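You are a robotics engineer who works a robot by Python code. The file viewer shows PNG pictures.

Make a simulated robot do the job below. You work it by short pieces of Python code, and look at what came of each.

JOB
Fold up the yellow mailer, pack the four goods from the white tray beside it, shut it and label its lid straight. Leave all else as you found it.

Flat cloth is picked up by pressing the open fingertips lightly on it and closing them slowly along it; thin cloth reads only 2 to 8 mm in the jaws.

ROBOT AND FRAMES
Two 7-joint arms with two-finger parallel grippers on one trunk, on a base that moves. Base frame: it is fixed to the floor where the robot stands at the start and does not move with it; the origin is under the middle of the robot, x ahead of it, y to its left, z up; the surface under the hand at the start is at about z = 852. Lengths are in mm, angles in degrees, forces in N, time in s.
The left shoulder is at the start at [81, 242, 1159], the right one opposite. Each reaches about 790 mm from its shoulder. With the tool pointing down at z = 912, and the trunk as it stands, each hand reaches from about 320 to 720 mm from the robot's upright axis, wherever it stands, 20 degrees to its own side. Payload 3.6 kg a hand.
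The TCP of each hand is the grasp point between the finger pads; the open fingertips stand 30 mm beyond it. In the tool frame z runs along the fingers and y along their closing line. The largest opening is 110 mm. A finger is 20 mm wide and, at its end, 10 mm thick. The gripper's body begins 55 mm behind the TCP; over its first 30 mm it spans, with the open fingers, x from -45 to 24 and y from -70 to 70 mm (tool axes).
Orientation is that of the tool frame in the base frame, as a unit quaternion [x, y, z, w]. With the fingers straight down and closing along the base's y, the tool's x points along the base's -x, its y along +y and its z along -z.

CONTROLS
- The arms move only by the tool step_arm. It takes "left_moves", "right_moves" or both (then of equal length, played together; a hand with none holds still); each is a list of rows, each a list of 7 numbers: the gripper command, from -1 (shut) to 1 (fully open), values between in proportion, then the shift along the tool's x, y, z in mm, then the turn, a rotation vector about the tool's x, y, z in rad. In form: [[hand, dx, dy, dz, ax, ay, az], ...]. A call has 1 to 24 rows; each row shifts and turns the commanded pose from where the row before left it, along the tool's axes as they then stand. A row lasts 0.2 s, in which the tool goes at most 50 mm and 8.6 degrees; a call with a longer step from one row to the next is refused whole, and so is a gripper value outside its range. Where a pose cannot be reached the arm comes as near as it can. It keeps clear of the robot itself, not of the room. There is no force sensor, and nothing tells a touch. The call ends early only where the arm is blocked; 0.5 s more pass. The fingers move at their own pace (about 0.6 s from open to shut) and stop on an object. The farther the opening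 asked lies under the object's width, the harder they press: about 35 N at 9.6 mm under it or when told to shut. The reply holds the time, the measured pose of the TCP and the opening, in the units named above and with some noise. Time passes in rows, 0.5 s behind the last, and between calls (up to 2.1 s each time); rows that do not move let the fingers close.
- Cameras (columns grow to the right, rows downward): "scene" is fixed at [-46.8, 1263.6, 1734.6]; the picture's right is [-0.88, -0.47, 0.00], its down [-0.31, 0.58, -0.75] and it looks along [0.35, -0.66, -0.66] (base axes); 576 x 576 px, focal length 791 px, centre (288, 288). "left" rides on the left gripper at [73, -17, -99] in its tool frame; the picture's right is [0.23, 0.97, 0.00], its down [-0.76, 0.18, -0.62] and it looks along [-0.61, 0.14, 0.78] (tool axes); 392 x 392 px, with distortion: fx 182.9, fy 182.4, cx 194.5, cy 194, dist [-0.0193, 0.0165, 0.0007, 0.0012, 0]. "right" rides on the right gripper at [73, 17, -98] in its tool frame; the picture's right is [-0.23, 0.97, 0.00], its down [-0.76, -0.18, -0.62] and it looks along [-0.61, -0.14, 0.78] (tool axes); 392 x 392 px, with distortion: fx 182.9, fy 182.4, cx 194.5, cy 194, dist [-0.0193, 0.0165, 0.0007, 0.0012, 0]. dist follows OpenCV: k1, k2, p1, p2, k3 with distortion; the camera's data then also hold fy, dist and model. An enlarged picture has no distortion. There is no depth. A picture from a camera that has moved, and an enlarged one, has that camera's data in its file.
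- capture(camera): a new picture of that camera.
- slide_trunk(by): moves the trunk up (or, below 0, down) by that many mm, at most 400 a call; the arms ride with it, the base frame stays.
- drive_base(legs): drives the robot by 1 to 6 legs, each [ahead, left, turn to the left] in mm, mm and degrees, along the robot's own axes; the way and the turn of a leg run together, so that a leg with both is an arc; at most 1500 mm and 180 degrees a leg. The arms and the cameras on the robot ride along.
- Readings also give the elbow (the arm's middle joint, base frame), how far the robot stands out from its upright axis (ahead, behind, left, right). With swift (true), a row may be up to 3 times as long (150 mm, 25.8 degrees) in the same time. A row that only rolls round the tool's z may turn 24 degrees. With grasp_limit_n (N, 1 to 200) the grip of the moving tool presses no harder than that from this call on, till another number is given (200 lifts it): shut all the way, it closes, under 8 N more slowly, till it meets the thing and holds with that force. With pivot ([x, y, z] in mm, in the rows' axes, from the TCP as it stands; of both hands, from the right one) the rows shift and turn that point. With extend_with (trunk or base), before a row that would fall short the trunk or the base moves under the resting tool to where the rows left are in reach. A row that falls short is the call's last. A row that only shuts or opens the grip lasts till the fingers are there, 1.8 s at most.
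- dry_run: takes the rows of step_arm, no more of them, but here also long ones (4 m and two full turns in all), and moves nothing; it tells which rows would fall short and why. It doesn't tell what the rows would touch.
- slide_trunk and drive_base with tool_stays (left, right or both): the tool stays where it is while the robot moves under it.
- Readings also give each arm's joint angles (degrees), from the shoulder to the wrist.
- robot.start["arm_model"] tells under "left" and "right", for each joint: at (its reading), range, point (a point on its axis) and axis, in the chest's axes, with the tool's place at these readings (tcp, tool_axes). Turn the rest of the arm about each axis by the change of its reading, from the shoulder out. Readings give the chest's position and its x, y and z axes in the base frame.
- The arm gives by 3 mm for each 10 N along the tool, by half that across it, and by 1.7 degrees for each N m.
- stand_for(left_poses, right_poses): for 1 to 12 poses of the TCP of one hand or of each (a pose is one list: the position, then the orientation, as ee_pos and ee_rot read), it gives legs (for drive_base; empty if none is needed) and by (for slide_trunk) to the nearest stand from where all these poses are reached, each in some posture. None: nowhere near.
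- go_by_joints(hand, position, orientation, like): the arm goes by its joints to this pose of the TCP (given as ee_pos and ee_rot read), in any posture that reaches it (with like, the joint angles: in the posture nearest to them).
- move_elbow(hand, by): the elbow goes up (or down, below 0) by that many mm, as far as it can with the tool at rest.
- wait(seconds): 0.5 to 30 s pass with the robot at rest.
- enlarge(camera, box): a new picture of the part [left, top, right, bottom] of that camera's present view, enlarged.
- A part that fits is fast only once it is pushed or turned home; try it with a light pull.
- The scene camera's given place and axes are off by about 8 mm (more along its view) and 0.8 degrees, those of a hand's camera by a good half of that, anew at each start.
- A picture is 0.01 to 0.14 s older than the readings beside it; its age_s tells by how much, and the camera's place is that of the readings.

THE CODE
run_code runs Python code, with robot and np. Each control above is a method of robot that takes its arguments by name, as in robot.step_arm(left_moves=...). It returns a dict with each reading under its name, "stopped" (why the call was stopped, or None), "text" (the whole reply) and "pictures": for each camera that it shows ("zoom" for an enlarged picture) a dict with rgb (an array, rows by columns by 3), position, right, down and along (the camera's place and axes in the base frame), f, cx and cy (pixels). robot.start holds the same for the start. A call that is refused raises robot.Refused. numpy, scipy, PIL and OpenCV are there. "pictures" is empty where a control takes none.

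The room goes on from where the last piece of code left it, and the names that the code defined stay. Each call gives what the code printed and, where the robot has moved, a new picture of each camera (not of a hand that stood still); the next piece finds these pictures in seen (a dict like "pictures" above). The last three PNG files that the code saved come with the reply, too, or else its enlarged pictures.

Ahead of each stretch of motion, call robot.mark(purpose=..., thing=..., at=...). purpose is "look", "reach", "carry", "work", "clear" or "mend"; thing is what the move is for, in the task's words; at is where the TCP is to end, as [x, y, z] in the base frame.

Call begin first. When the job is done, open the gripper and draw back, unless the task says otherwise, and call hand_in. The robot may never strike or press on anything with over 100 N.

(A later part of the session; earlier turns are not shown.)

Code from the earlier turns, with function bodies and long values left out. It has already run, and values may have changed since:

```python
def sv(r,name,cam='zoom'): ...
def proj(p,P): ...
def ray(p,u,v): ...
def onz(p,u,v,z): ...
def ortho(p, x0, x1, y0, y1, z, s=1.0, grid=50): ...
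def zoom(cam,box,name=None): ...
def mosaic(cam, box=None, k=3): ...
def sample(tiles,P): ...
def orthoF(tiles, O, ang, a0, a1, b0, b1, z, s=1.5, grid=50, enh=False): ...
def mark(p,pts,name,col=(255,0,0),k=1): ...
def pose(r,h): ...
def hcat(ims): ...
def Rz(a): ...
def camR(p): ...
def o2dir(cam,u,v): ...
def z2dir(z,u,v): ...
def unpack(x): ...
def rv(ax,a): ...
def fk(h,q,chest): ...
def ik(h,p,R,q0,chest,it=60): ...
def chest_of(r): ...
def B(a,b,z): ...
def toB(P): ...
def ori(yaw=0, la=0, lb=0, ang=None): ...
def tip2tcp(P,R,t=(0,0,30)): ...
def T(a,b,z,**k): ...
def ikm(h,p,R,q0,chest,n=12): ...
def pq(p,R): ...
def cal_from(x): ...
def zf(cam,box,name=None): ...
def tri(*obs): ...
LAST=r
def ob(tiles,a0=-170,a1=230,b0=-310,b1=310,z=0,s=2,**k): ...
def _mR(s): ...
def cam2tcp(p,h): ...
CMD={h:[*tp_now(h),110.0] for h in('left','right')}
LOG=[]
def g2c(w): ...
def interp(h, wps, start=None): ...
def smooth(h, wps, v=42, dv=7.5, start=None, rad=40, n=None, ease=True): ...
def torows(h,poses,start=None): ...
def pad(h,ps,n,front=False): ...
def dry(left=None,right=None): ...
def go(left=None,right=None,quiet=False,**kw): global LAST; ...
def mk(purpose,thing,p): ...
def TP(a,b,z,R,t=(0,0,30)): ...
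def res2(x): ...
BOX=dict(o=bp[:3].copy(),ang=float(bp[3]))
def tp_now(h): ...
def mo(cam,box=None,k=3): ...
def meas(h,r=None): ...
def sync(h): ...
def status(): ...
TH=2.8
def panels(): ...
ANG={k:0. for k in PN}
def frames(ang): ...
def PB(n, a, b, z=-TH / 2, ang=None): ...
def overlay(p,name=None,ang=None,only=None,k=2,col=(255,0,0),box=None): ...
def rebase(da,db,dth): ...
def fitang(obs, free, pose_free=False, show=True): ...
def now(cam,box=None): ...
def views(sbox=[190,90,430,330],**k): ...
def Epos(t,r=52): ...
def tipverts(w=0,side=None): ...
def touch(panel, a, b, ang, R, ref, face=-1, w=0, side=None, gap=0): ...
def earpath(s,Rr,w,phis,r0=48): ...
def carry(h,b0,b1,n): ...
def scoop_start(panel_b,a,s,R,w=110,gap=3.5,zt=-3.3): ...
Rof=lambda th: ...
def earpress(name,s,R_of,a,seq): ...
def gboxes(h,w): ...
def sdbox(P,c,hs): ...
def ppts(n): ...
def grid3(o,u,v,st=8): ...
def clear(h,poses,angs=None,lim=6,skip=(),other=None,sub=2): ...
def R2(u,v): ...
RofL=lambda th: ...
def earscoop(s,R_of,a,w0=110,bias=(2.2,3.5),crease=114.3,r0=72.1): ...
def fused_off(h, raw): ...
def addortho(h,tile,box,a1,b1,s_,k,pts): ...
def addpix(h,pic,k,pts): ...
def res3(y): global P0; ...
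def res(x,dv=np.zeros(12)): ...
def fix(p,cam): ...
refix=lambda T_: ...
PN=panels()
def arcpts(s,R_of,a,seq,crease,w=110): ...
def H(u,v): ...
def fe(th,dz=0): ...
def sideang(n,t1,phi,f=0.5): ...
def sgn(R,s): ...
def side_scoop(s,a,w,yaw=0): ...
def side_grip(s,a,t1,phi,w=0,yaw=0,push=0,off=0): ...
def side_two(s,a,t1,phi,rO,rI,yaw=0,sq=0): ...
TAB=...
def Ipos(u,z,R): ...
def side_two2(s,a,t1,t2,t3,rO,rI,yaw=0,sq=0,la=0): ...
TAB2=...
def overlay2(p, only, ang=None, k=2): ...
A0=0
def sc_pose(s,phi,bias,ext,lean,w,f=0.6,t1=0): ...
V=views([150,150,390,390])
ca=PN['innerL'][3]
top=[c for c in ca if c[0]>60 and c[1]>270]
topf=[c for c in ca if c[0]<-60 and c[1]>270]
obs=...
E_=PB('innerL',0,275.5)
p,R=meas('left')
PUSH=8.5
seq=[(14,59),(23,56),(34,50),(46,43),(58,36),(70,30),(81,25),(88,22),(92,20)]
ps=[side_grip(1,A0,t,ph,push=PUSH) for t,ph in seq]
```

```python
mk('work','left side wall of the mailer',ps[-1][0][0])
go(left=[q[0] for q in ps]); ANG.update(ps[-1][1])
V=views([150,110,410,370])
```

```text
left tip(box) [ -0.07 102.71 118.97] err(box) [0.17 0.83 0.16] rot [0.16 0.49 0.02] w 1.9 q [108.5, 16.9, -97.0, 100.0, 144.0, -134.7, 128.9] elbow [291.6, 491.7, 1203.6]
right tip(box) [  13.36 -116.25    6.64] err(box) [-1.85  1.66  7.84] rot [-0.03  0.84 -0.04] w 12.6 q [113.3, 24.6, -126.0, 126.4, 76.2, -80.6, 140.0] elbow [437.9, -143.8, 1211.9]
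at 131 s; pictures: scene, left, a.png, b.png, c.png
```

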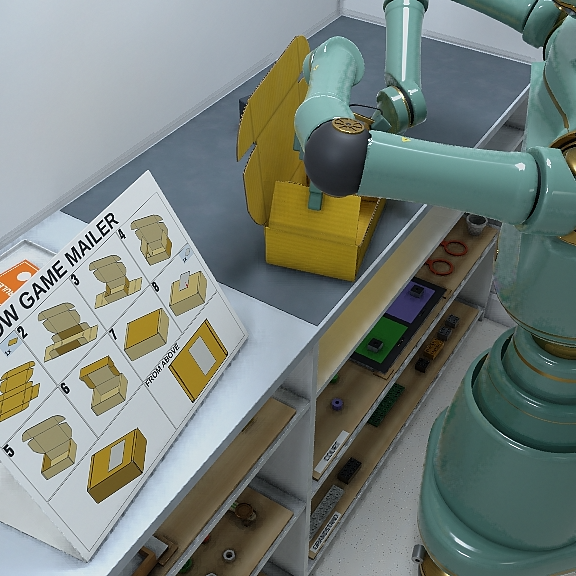

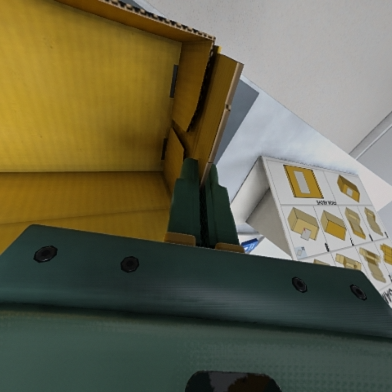

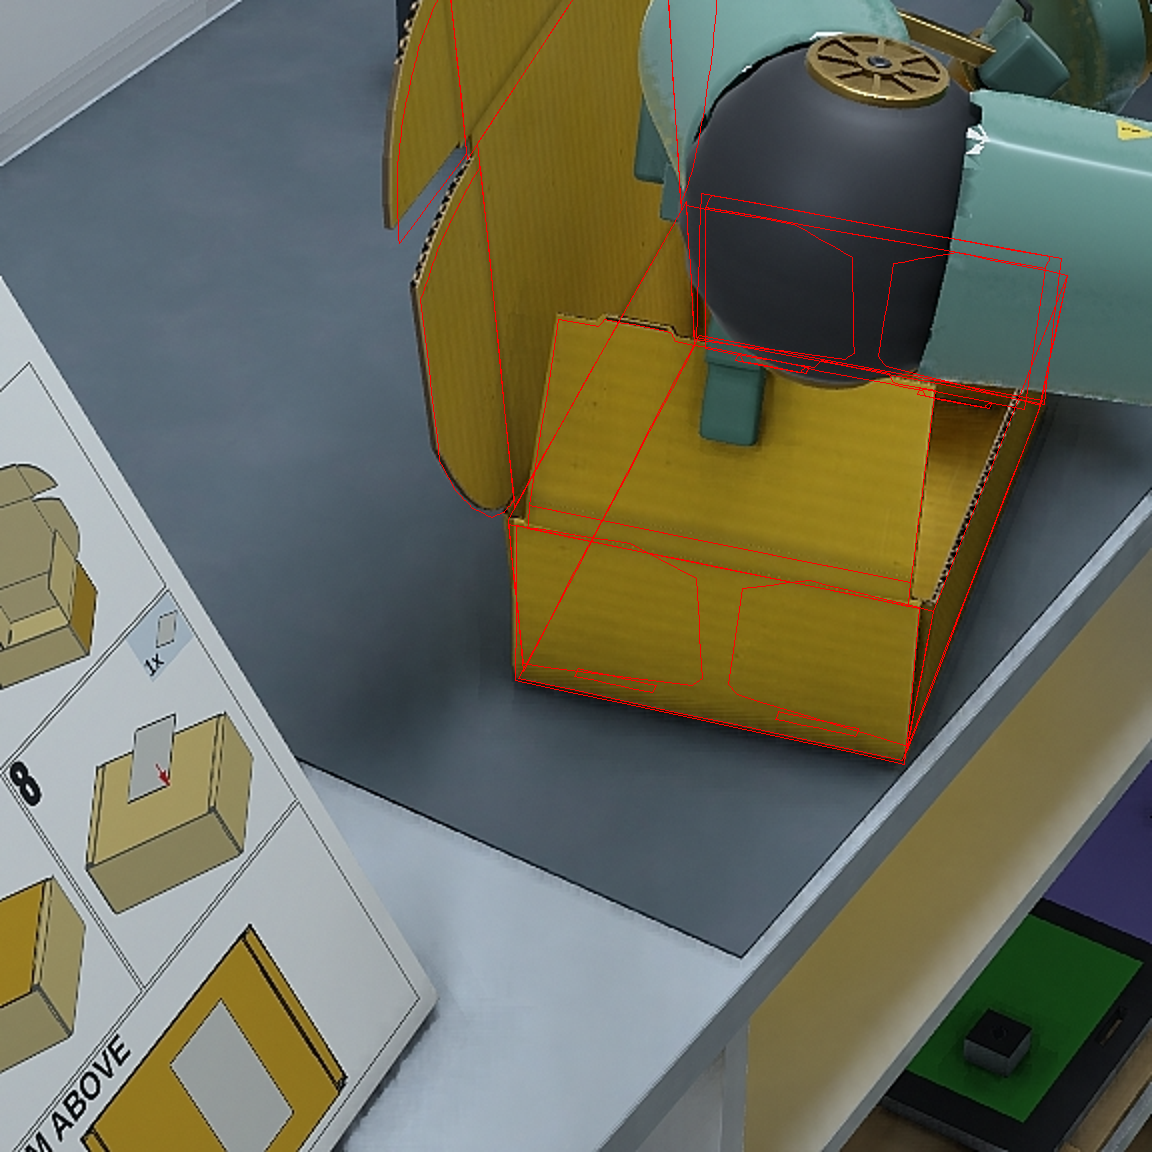

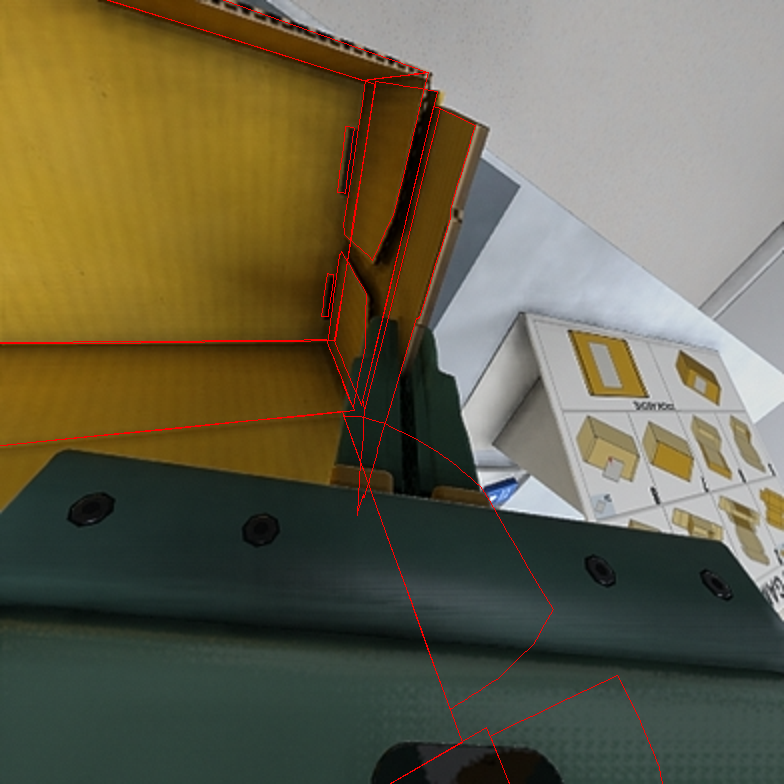

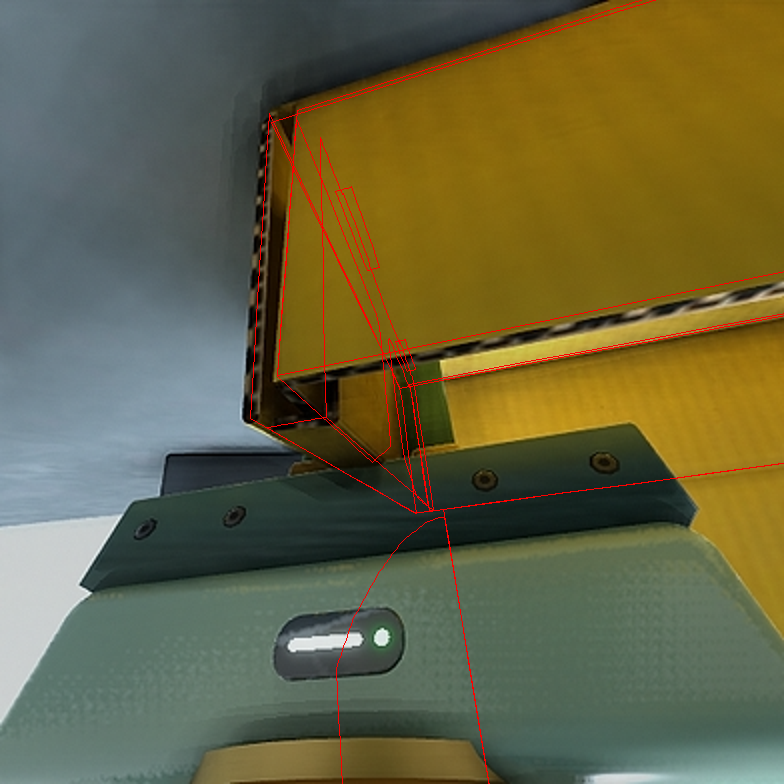

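```python
s=1
def intip(ps,s): 
    p,R,w=ps; return toB(p+R@[0,-sgn(R,s)*w/2,30]), toB(p+R@[0,sgn(R,s)*w/2,30])
for t in TAB[:6]:
    q,A,lean=side_two(1,A0,*t); print(t,round(lean,1),round(q[2],1),*intip(q,1))
for t in TAB2:
    q,A,lean=side_two2(1,A0,*t,sq=1); print(t,round(lean,1),round(q[2],1),*intip(q,1))
for i,(r,tp) in enumerate(LOG[-22:]):
    p,R=tp['right'][:2]; print(i,r.get('time'),toB(p+R@[0,0,30]),(R[:,2]@Rz(BOX['ang'])),r['right_grip_width'])
```

```text
(47, 93, 12, 50) 59.5 60.7 [ -0.   133.12  94.48] [ -0.   163.93  42.15]
(55, 93, 12, 50) 51.5 60.7 [ -0.   119.66  95.15] [  0.   157.46  47.62]
(63, 93, 12, 50) 43.5 60.7 [ -0.   106.24  93.94] [ -0.   150.29  52.13]
(71, 92, 12, 50) 36.4 61.0 [ 0.   93.46 91.74] [  0.   142.55  55.61]
(79, 92, 12, 50) 28.4 61.0 [ 0.   80.77 86.92] [  0.   134.41  57.97]
(86, 92, 13, 50) 22.2 61.3 [ 0.   70.31 81.29] [  0.   127.01  58.09]
(90, 74, 18, 15, 43) 18.1 55.2 [-0.   69.86 73.66] [ -0.   122.37  56.48]
(90, 76, 30, 20, 43) 12.7 52.5 [-0.   71.14 62.97] [ -0.   122.4   51.42]
(90, 78, 42, 26, 43) 9.0 48.1 [ 0.   74.88 52.89] [ -0.   122.43  45.38]
(90, 80, 53, 31, 43) 5.7 42.3 [-0.   80.39 44.58] [ -0.   122.45  40.35]
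(90, 82, 63, 36, 43) 4.5 35.6 [ 0.   86.94 38.15] [  0.   122.46  35.34]
(90, 84, 71, 39, 43) 3.0 29.2 [ 0.   93.28 33.88] [ -0.   122.47  32.33]
(90, 86, 78, 41, 43) 1.7 23.0 [-0.   99.51 30.99] [  0.   122.49  30.31]
(90, 88, 84, 42, 43) -0.2 17.2 [ -0.   105.34  29.24] [ -0.  122.5  29.3]
(90, 90, 88, 43, 43) 0.3 12.7 [ -0.   109.8   28.37] [  0.  122.5  28.3]
0 None [-13.76 -47.23  -0.15] [ 0.01 -0.   -1.  ] 70.1
1 None [-13.65 -47.28  -0.12] [ 0.01  0.   -1.  ] 70.1
2 None [   0.52 -118.67   55.81] [ 0.14  0.   -0.99] 0.2
3 None [   8.07 -247.07    6.52] [ 0.    0.08 -1.  ] 76.3
4 None [   2.55 -226.38   46.22] [ 0.    0.13 -0.99] 77.4
5 None [   2.58 -219.3    51.28] [ 0.01  0.41 -0.91] 2.1
6 None [  5.01 -99.6  125.54] [-0.02 -0.39 -0.92] 2.1
7 None [   2.75 -193.03  146.91] [ 0.    0.09 -1.  ] 61.3
8 None [   0.19 -101.06   70.83] [ 0.02  0.38 -0.92] 61.3
9 None [   0.02 -113.55   45.37] [ 0.01  0.03 -1.  ] 24.5
10 None [   0.27 -113.37   43.17] [ 0.01  0.02 -1.  ] 24.9
11 None [   0.2  -112.96   43.35] [ 0.01  0.01 -1.  ] 21.3
12 None [  -0.51 -114.85   42.58] [ 0.  0. -1.] 20.8
13 None [  -2.06 -114.95   40.44] [ 0. -0. -1.] 18.0
14 None [  -1.16 -116.79   24.49] [ 0. -0. -1.] 13.2
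15 None [  13.51 -117.05    7.88] [ 0.46 -0.   -0.89] 14.1
16 None [  13.15 -118.88    8.63] [ 0.46 -0.01 -0.89] 12.4
17 None [  13.64 -118.19    7.07] [ 0.46 -0.01 -0.89] 12.7
18 None [  12.95 -117.41    5.29] [ 0.46 -0.01 -0.89] 12.7
19 None [  13.82 -117.21    6.92] [ 0.45 -0.01 -0.89] 12.7
20 None [  13.83 -117.66    5.63] [ 0.45  0.   -0.89] 12.6
21 None [  13.92 -116.39    7.07] [ 0.46 -0.   -0.89] 12.6
at 131 s; pictures: none, as the robot has not moved
```

```python
rs_=[side_grip(1,A0,t,ph,push=PUSH) for t,ph in [(88,22),(80,26),(69,30),(58,34),(48,37)]]
p,R,w=rs_[-1][0]; sg=sgn(R,1)
tail=[(p+R@[0,0,0],R,36),(p+R@[0,sg*5,-16],R,56),(p+R@[0,sg*8,-36],R,61),(p+R@[0,sg*10,-48],R,61)]
for q in [rs_[-1][0]]+tail: print(toB(q[0]+q[1]@[0,0,30]),*intip(q,1))
pl=[q[0] for q in rs_]+tail
clear('left',tail[1:],sideang('L',43,26),other=[CMD['right']])
if dry(pl,None):
    mk('work','left side wall of the mailer',p); go(left=pl); ANG.update(sideang('L',43,26))
    V=views([150,110,410,370])
```

```text
[ -0.   177.88 102.26] [ -0.   177.88 102.26] [ -0.   177.88 102.26]
[ -0.   177.88 102.26] [ -0.   159.95 103.83] [ -0.   195.82 100.69]
[ -0.   184.26 117.77] [ -0.   156.37 120.21] [  0.   212.15 115.33]
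[ -0.   188.99 137.43] [  0.   158.61 140.09] [  0.   219.38 134.77]
[ -0.   192.03 149.21] [  0.   161.65 151.87] [  0.   222.41 146.55]
left close: {('innerL', 'tip+'): (5.4, 0)}
dry 9 every row is in reach
left tip(box) [  0.39 193.14 150.11] err(box) [0.24 1.17 0.89] rot [-0.1  -0.31 -0.17] w 60.9 q [95.5, 47.9, -72.1, 111.9, 138.7, -124.6, 104.8] elbow [182.9, 620.6, 1152.2]
right tip(box) [  14.59 -116.18    6.65] err(box) [-0.56  1.67  7.89] rot [0.02 0.96 0.13] w 12.7 q [113.5, 24.7, -125.9, 126.5, 76.5, -80.5, 139.7] elbow [436.7, -144.9, 1210.8]
at 134 s; pictures: scene, left, a.png, b.png, c.png
```

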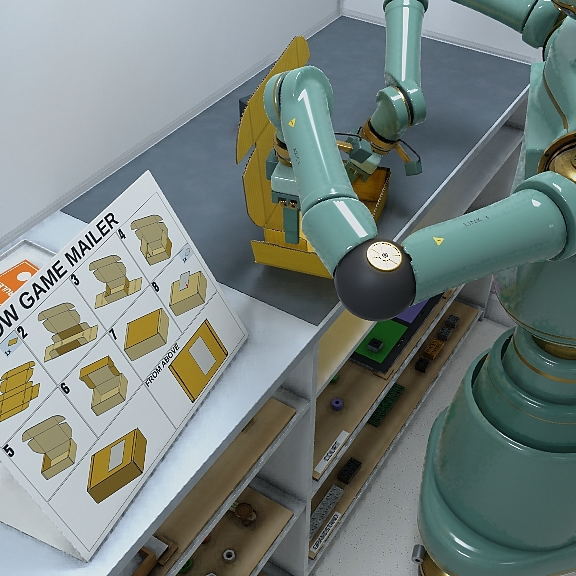

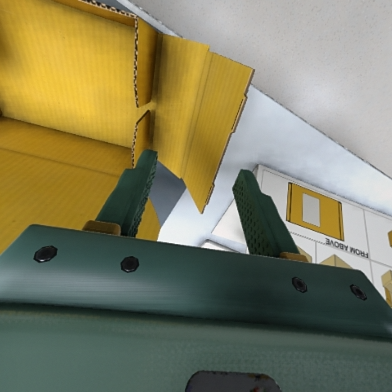

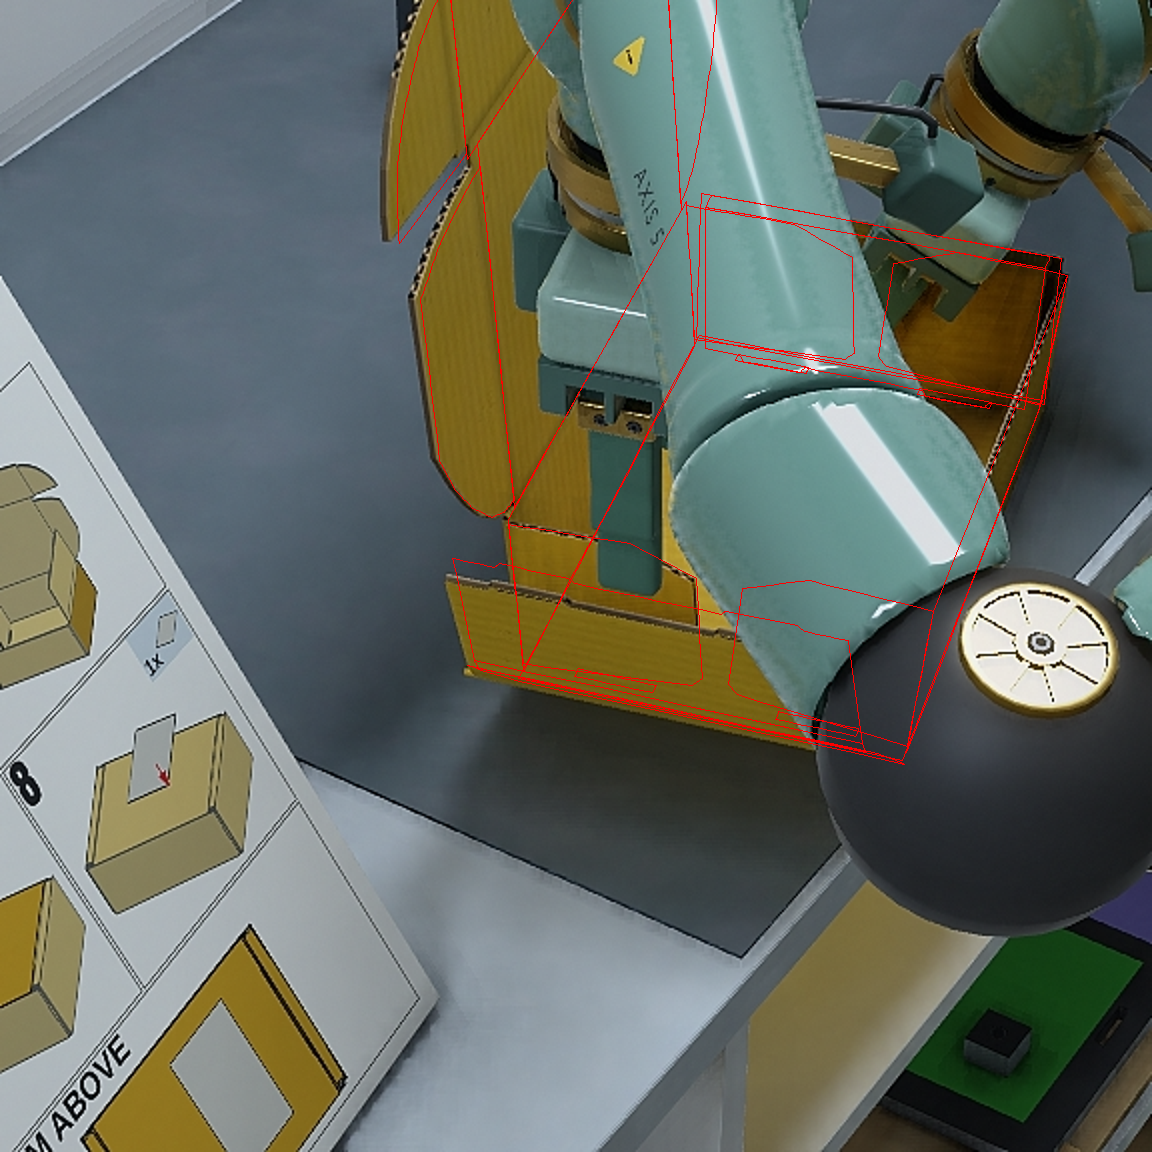

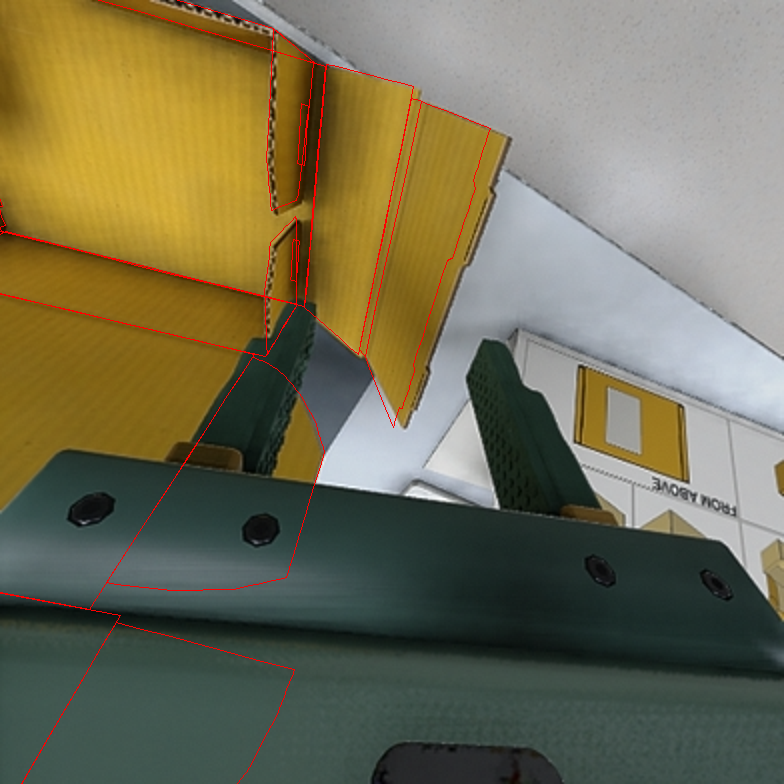

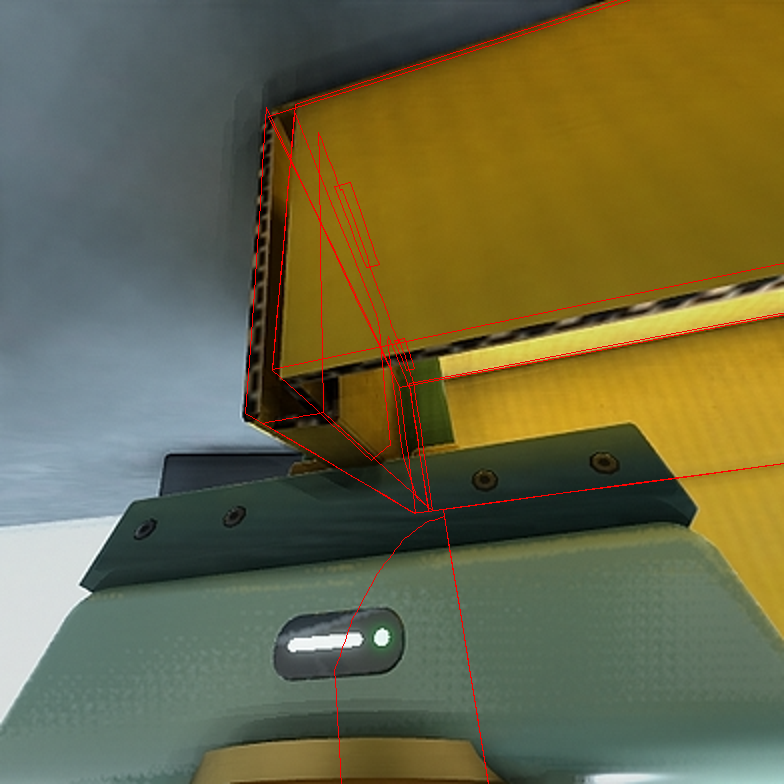

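```python
ANG.update(sideang('L',41,23)); overlay(V['s'],'a.png'); overlay(V['l'],'b.png')
def itp(s,u,z,lean,w=61,a=0):
    R=ori(lb=s*lean); return (TP(a,s*u,z,R,(0,-sgn(R,s)*w/2,30)),R,w)
app=smooth('left',[itp(1,208,150,22),itp(1,236,122,48),itp(1,221,96,60)],v=30,rad=15,ease=False)
push=[itp(1,u,z,60) for u,z in [(203,97),(185,99),(167,100),(150,99)]]
two=[side_two(1,A0,*t) for t in TAB[:6]]
pl=app+push+[q[0] for q in two]
for q in pl: print(*intip(q,1))
clear('left',app,None,lim=30,other=[CMD['right']])
print(dry(pl,None))
q0=np.array(LAST['left_joint angles'])
```

```text
[  0.   180.01 150.88] [ -0.   239.7  138.32]
[ -0.   198.78 150.16] [ -0.   256.54 130.55]
[ -0.   211.36 145.97] [ -0.   266.36 119.58]
[ -0.   218.27 138.5 ] [ -0.   269.72 105.73]
[ -0.   225.75 131.15] [  0.   272.9   92.45]
[ -0.   232.93 123.47] [ -0.   275.11  79.41]
[  0.   229.37 110.93] [  0.   265.97  62.14]
[  0. 221.  96.] [  0.   251.5   43.17]
[  0. 203.  97.] [  0.   233.5   44.17]
[  0. 185.  99.] [  0.   215.5   46.17]
[ -0. 167. 100.] [ -0.   197.5   47.17]
[ -0. 150.  99.] [ -0.   180.5   46.17]
[ -0.   133.12  94.48] [ -0.   163.93  42.15]
[ -0.   119.66  95.15] [  0.   157.46  47.62]
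[ -0.   106.24  93.94] [ -0.   150.29  52.13]
[ 0.   93.46 91.74] [  0.   142.55  55.61]
[ 0.   80.77 86.92] [  0.   134.41  57.97]
[ 0.   70.31 81.29] [  0.   127.01  58.09]
left close: {('innerL', 'tip-'): (6.5, 7), ('innerL', 'shank-'): (17.4, 7)}
dry 18 every row is in reach
True
at 134 s; pictures: scene, a.png, b.png
```

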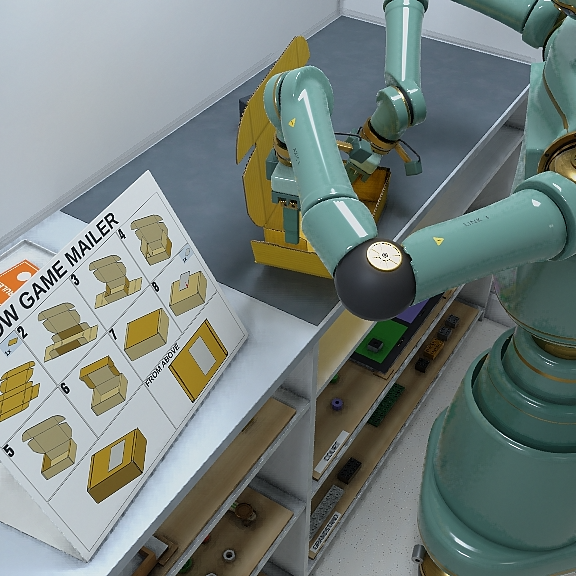

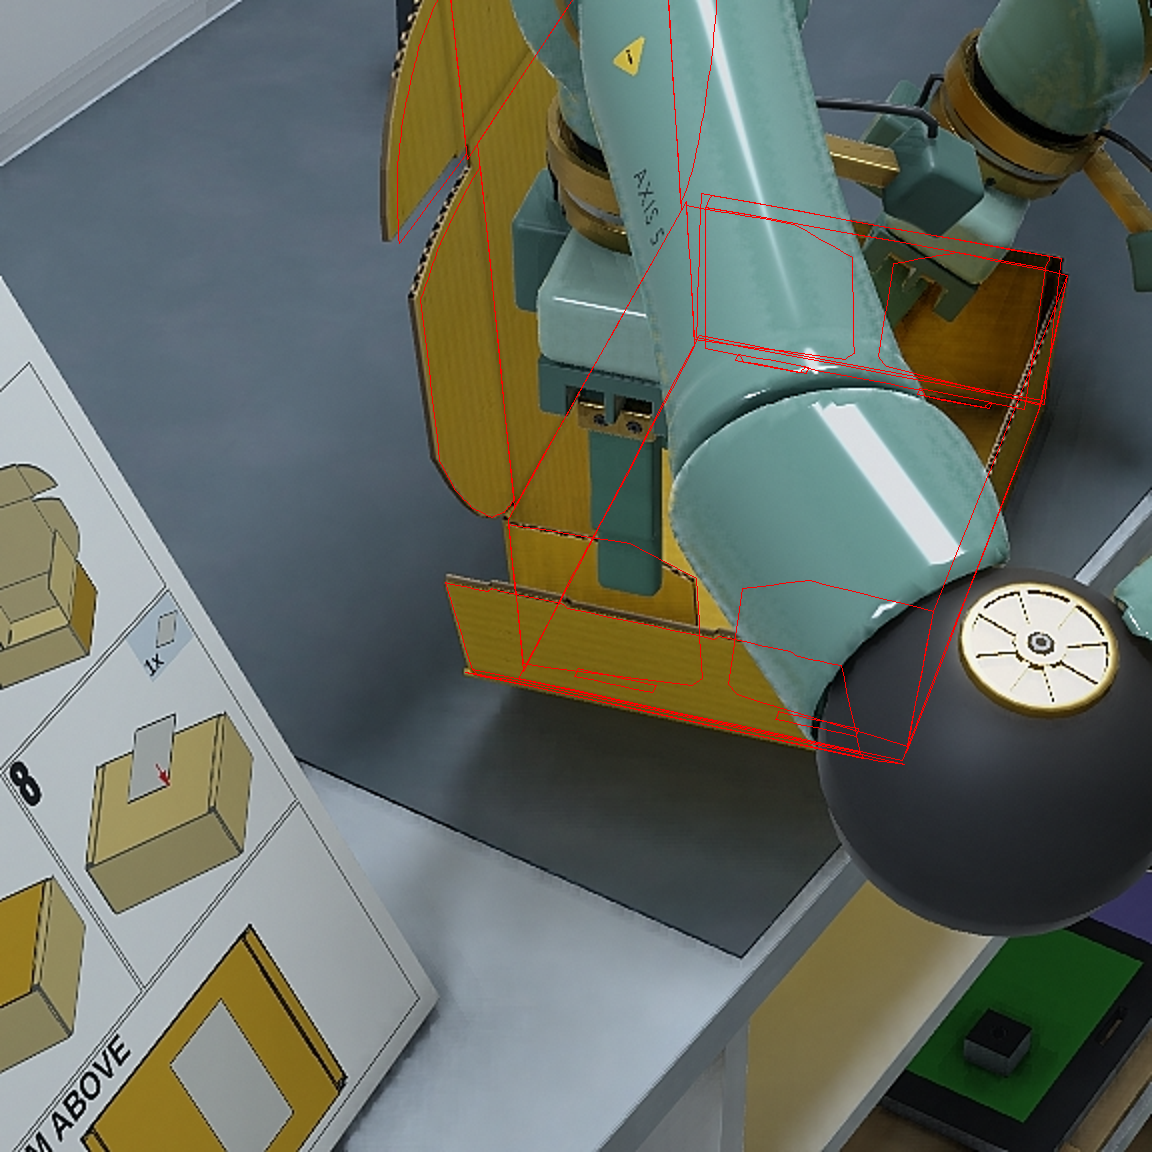

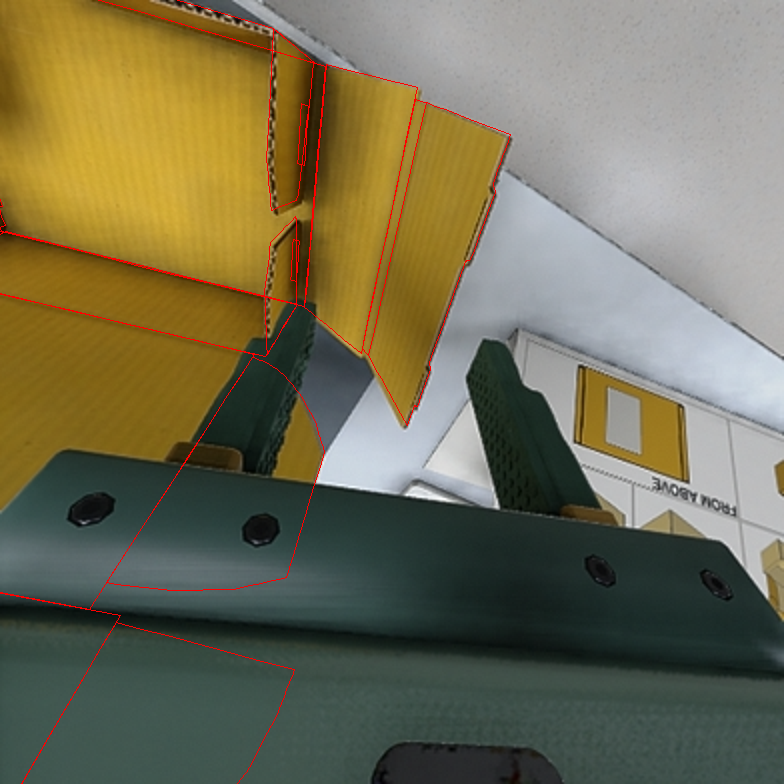

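```python
mk('work','left side wall of the mailer',pl[-1][0]); go(left=pl); ANG.update(two[-1][1])
V=views([170,130,410,370])
```

```text
left tip(box) [  1.32 100.04  69.7 ] err(box) [1.34 1.32 0.03] rot [ 0.12  0.   -0.11] w 60.9 q [79.4, 42.9, -69.6, 112.3, 118.3, -97.8, 92.5] elbow [194.5, 603.9, 1081.3]
right tip(box) [  14.68 -116.14    6.16] err(box) [-0.46  1.72  7.4 ] rot [0.03 0.99 0.09] w 12.7 q [113.8, 24.8, -125.8, 126.7, 76.8, -80.6, 139.7] elbow [436.7, -144.9, 1210.8]
at 138 s; pictures: scene, left, a.png, b.png, c.png
```

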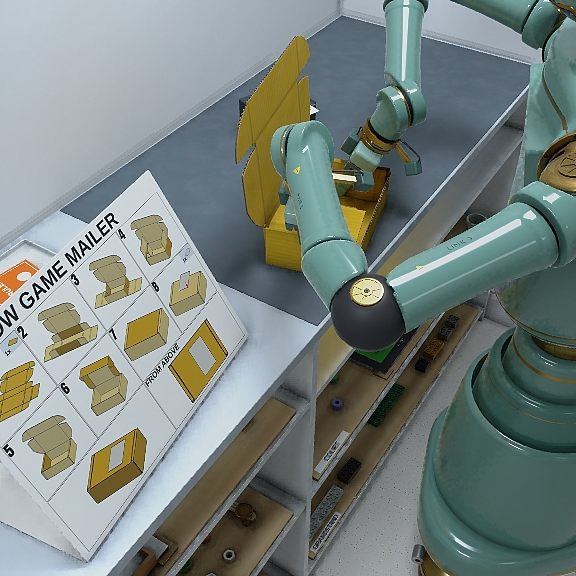

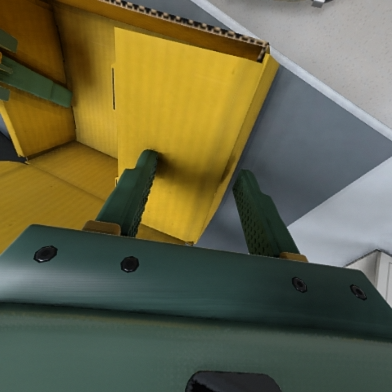

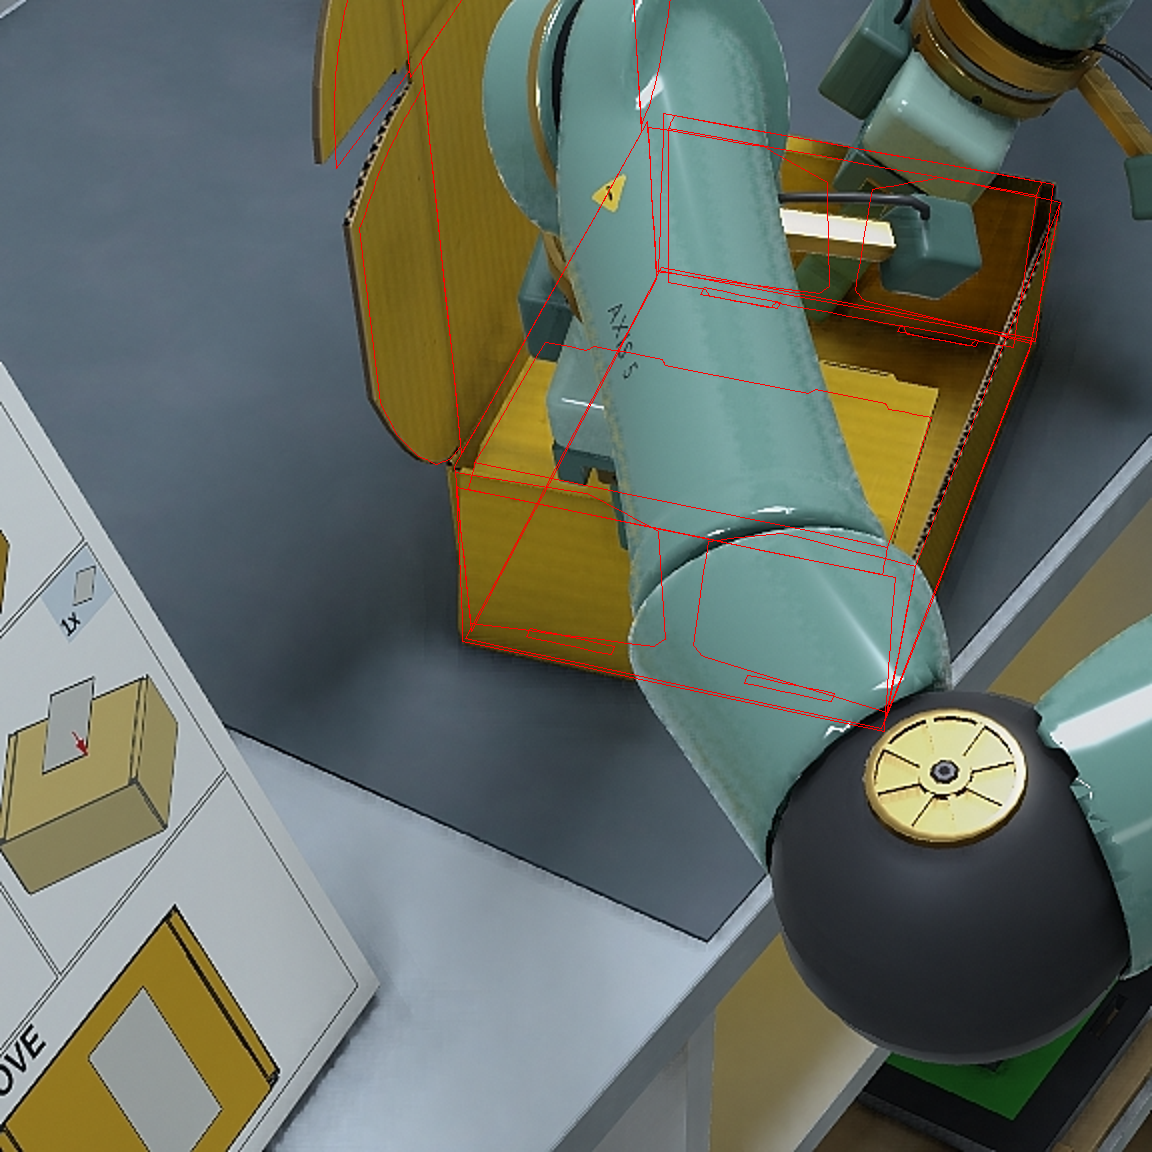

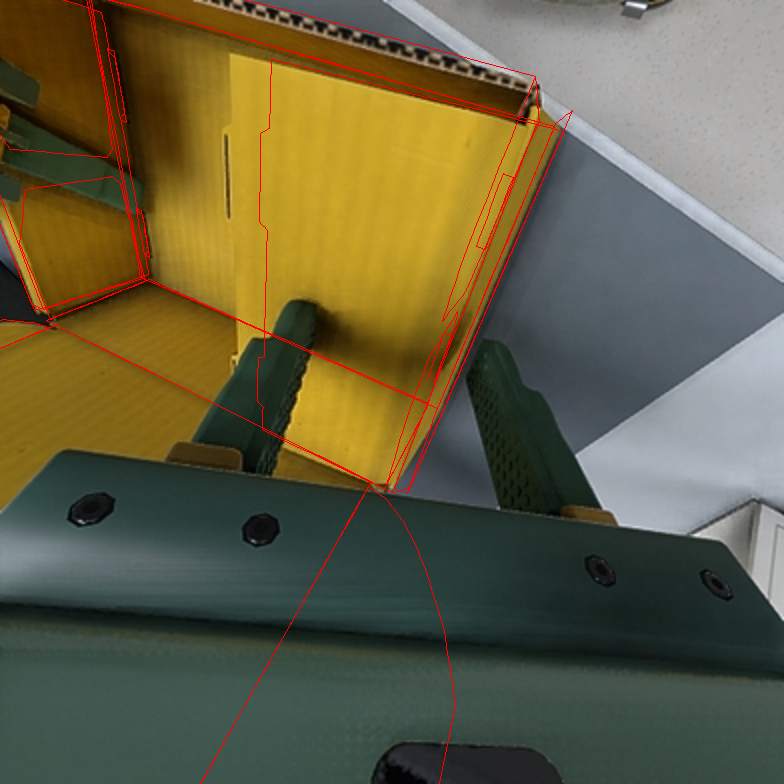

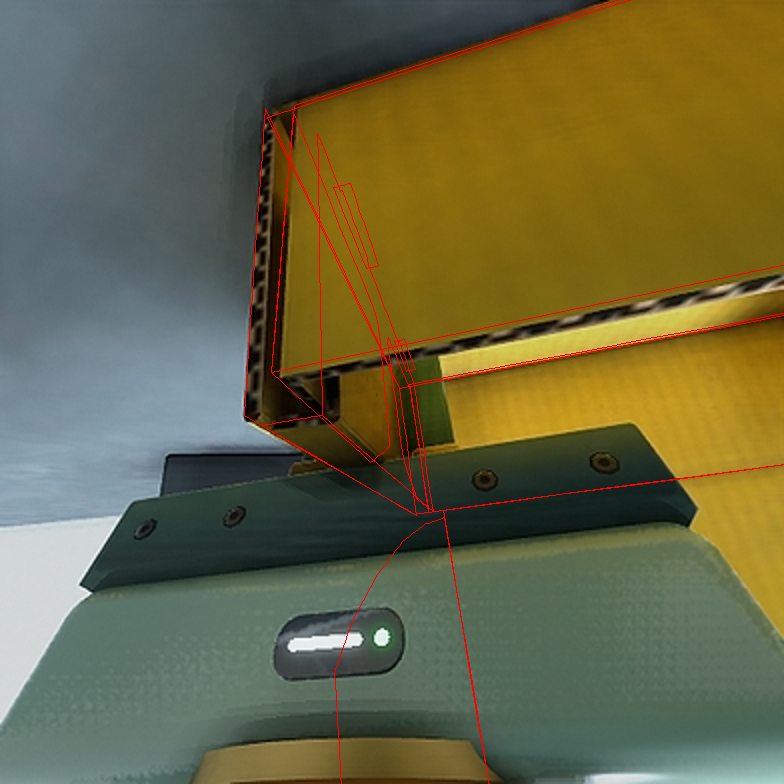

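```python
obs=[(V['l'],'innerL',(-70.3,275.5,-TH),*H(231,54)),(V['s'],'innerL',(-70.3,275.5,-TH),*H(938,389)),(V['l'],'innerL',(-72.6,204.2,-TH),*H(528,124))]
fitang(obs,['outerL','stripL','innerL']); overlay(V['l'],'b.png')
TAB3=[(90,70,20,22,45),(90,73,32,31,43),(90,76,44,38,42),(90,78,54,41,41),(90,80,63,41,41),(90,80,73,41,41),(90,78,84,41,41),(90,75,95,41,41),(90,73,104,41,41)]
t3=[side_two2(1,A0,*t,sq=(-1.5 if i<4 else 0)) for i,t in enumerate(TAB3)]
print(*intip(CMD['left'],1))
for t,(q,A,lean) in zip(TAB3,t3): print(t,round(lean,1),round(q[2],1),*intip(q,1),'tab',PB('innerL',40,278.5,ang=A))
clear('left',[q[0] for q in t3],[q[1] for q in t3],other=[CMD['right']],skip=('innerL','outerL'))
print(dry([q[0] for q in t3],None))
```

```text
{'outerL': np.float64(92.2), 'stripL': np.float64(1.7), 'innerL': np.float64(77.3)} max res 1.2 {'o': array([425.26, 218.09, 855.3 ]), 'ang': np.float64(11.033204938096034)}
[ 0.   70.31 81.29] [  0.   127.01  58.09]
(90, 70, 20, 22, 45) 25.7 62.8 [-0.   66.87 76.29] [  0.   123.46  49.02] tab [40.   38.47 75.01]
(90, 73, 32, 31, 43) 24.6 59.0 [ 0.   69.82 64.63] [ -0.   123.47  40.03] tab [40.   40.84 55.32]
(90, 76, 44, 38, 42) 23.3 53.3 [-0.   74.52 54.12] [ -0.   123.49  33.04] tab [40.   48.13 36.92]
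(90, 78, 54, 41, 41) 21.5 46.6 [-0.   80.12 47.17] [ -0.   123.51  30.06] tab [40.   57.19 24.04]
(90, 80, 63, 41, 41) 16.4 38.0 [-0.   86.41 41.05] [  0.   122.86  30.32] tab [40.   67.63 14.09]
(90, 80, 73, 41, 41) 12.4 31.3 [ 0.   92.37 37.05] [ -0.   122.89  30.31] tab [40.   78.61  7.23]
(90, 78, 84, 41, 41) 10.1 25.0 [-0.   98.32 34.7 ] [ -0.   122.91  30.31] tab [40.   89.45  3.09]
(90, 75, 95, 41, 41) 9.9 19.3 [ -0.   103.94  33.61] [ -0.   122.91  30.31] tab [40.   99.62  1.06]
(90, 73, 104, 41, 41) 11.7 14.2 [  0.   108.97  33.19] [  0.   122.9   30.31] tab [ 40.   108.72   0.35]
left close: {('stripL', 'shank-'): (-6.2, 8), ('fearL', 'tip-'): (-1.6, 8), ('fearL', 'shank-'): (-2.5, 8), ('bearL', 'tip-'): (-1.6, 8), ('bearL', 'shank-'): (-2.5, 8)}
dry 9 every row is in reach
True
at 138 s; pictures: scene, b.png
```

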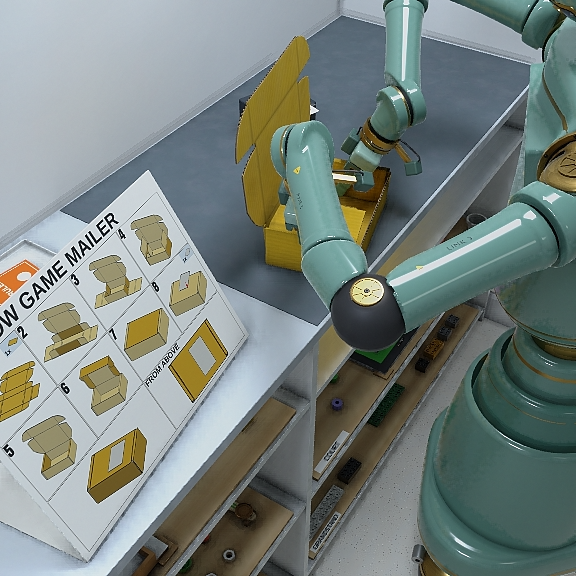

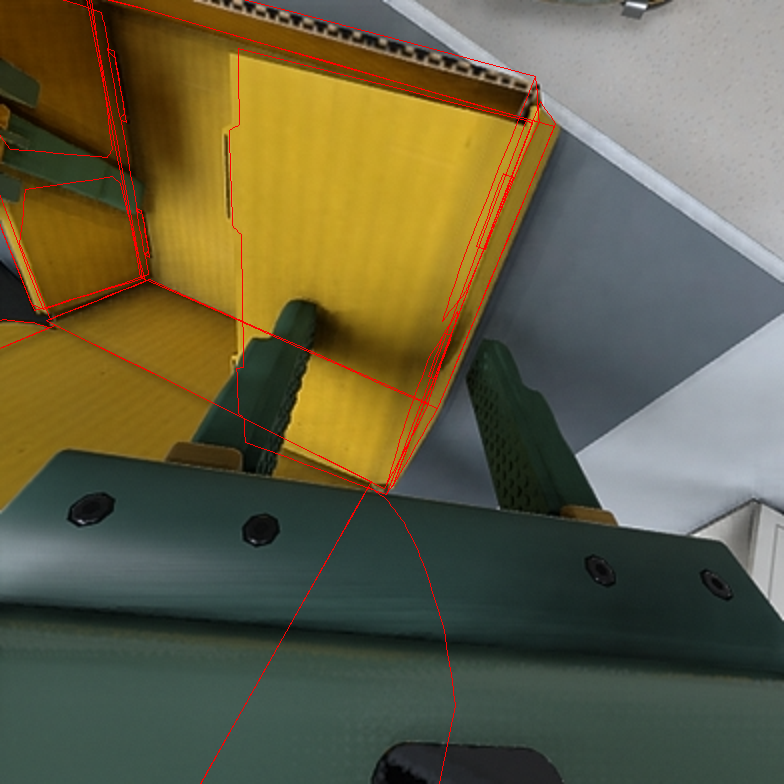

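```python
ANG.update(outerL=92,stripL=68,innerL=14)
TAB3=[(90,70,20,22,45),(90,73,32,30,43),(90,76,44,36,42),(90,78,54,39,42),(90,80,63,40,42),(90,80,73,39.5,42),(90,78,84,39,42),(90,75,95,39,42),(90,73,104,39,42)]
t3=[side_two2(1,A0,*t,sq=(-1.5 if i<4 else 0)) for i,t in enumerate(TAB3)]
for t,(q,A,lean) in zip(TAB3,t3): print(t,round(lean,1),round(q[2],1),*intip(q,1))
mk('work','left side wall of the mailer',t3[6][0][0]); go(left=[q[0] for q in t3[:7]]); ANG.update(t3[6][1])
V=views([200,130,420,350])
```

```text
(90, 70, 20, 22, 45) 25.7 62.8 [-0.   66.87 76.29] [  0.   123.46  49.02]
(90, 73, 32, 30, 43) 23.7 58.6 [ 0.   69.83 64.62] [  0.   123.49  41.04]
(90, 76, 44, 36, 42) 21.2 52.6 [-0.   74.53 54.09] [  0.   123.52  35.06]
(90, 78, 54, 39, 42) 18.0 46.4 [-0.   79.39 46.45] [  0.   123.56  32.09]
(90, 80, 63, 40, 42) 13.6 38.1 [ 0.   85.83 40.25] [  0.   122.88  31.31]
(90, 80, 73, 39.5, 42) 8.0 31.3 [ 0.   91.96 36.15] [ -0.   122.93  31.8 ]
(90, 78, 84, 39, 42) 3.3 24.9 [ 0.   98.07 33.74] [ -0.   122.97  32.3 ]
(90, 75, 95, 39, 42) 0.9 19.2 [  0.   103.84  32.61] [  0.   122.99  32.3 ]
(90, 73, 104, 39, 42) -0.5 14.0 [  0.   109.02  32.18] [ -0.  123.   32.3]
left tip(box) [  0.59 109.68  35.33] err(box) [ 0.56 -0.65  2.29] rot [-0.37 -0.08 -0.31] w 25.5 q [85.1, 34.9, -81.1, 109.6, 115.9, -110.7, 105.9] elbow [231.6, 572.0, 1093.8]
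right tip(box) [  14.46 -117.21    6.37] err(box) [-0.69  0.61  7.61] rot [ 0.19  0.98 -0.07] w 12.6 q [113.5, 24.7, -125.9, 126.4, 76.7, -80.5, 139.8] elbow [436.7, -144.9, 1210.8]
at 140 s; pictures: scene, left, a.png, b.png, c.png
```

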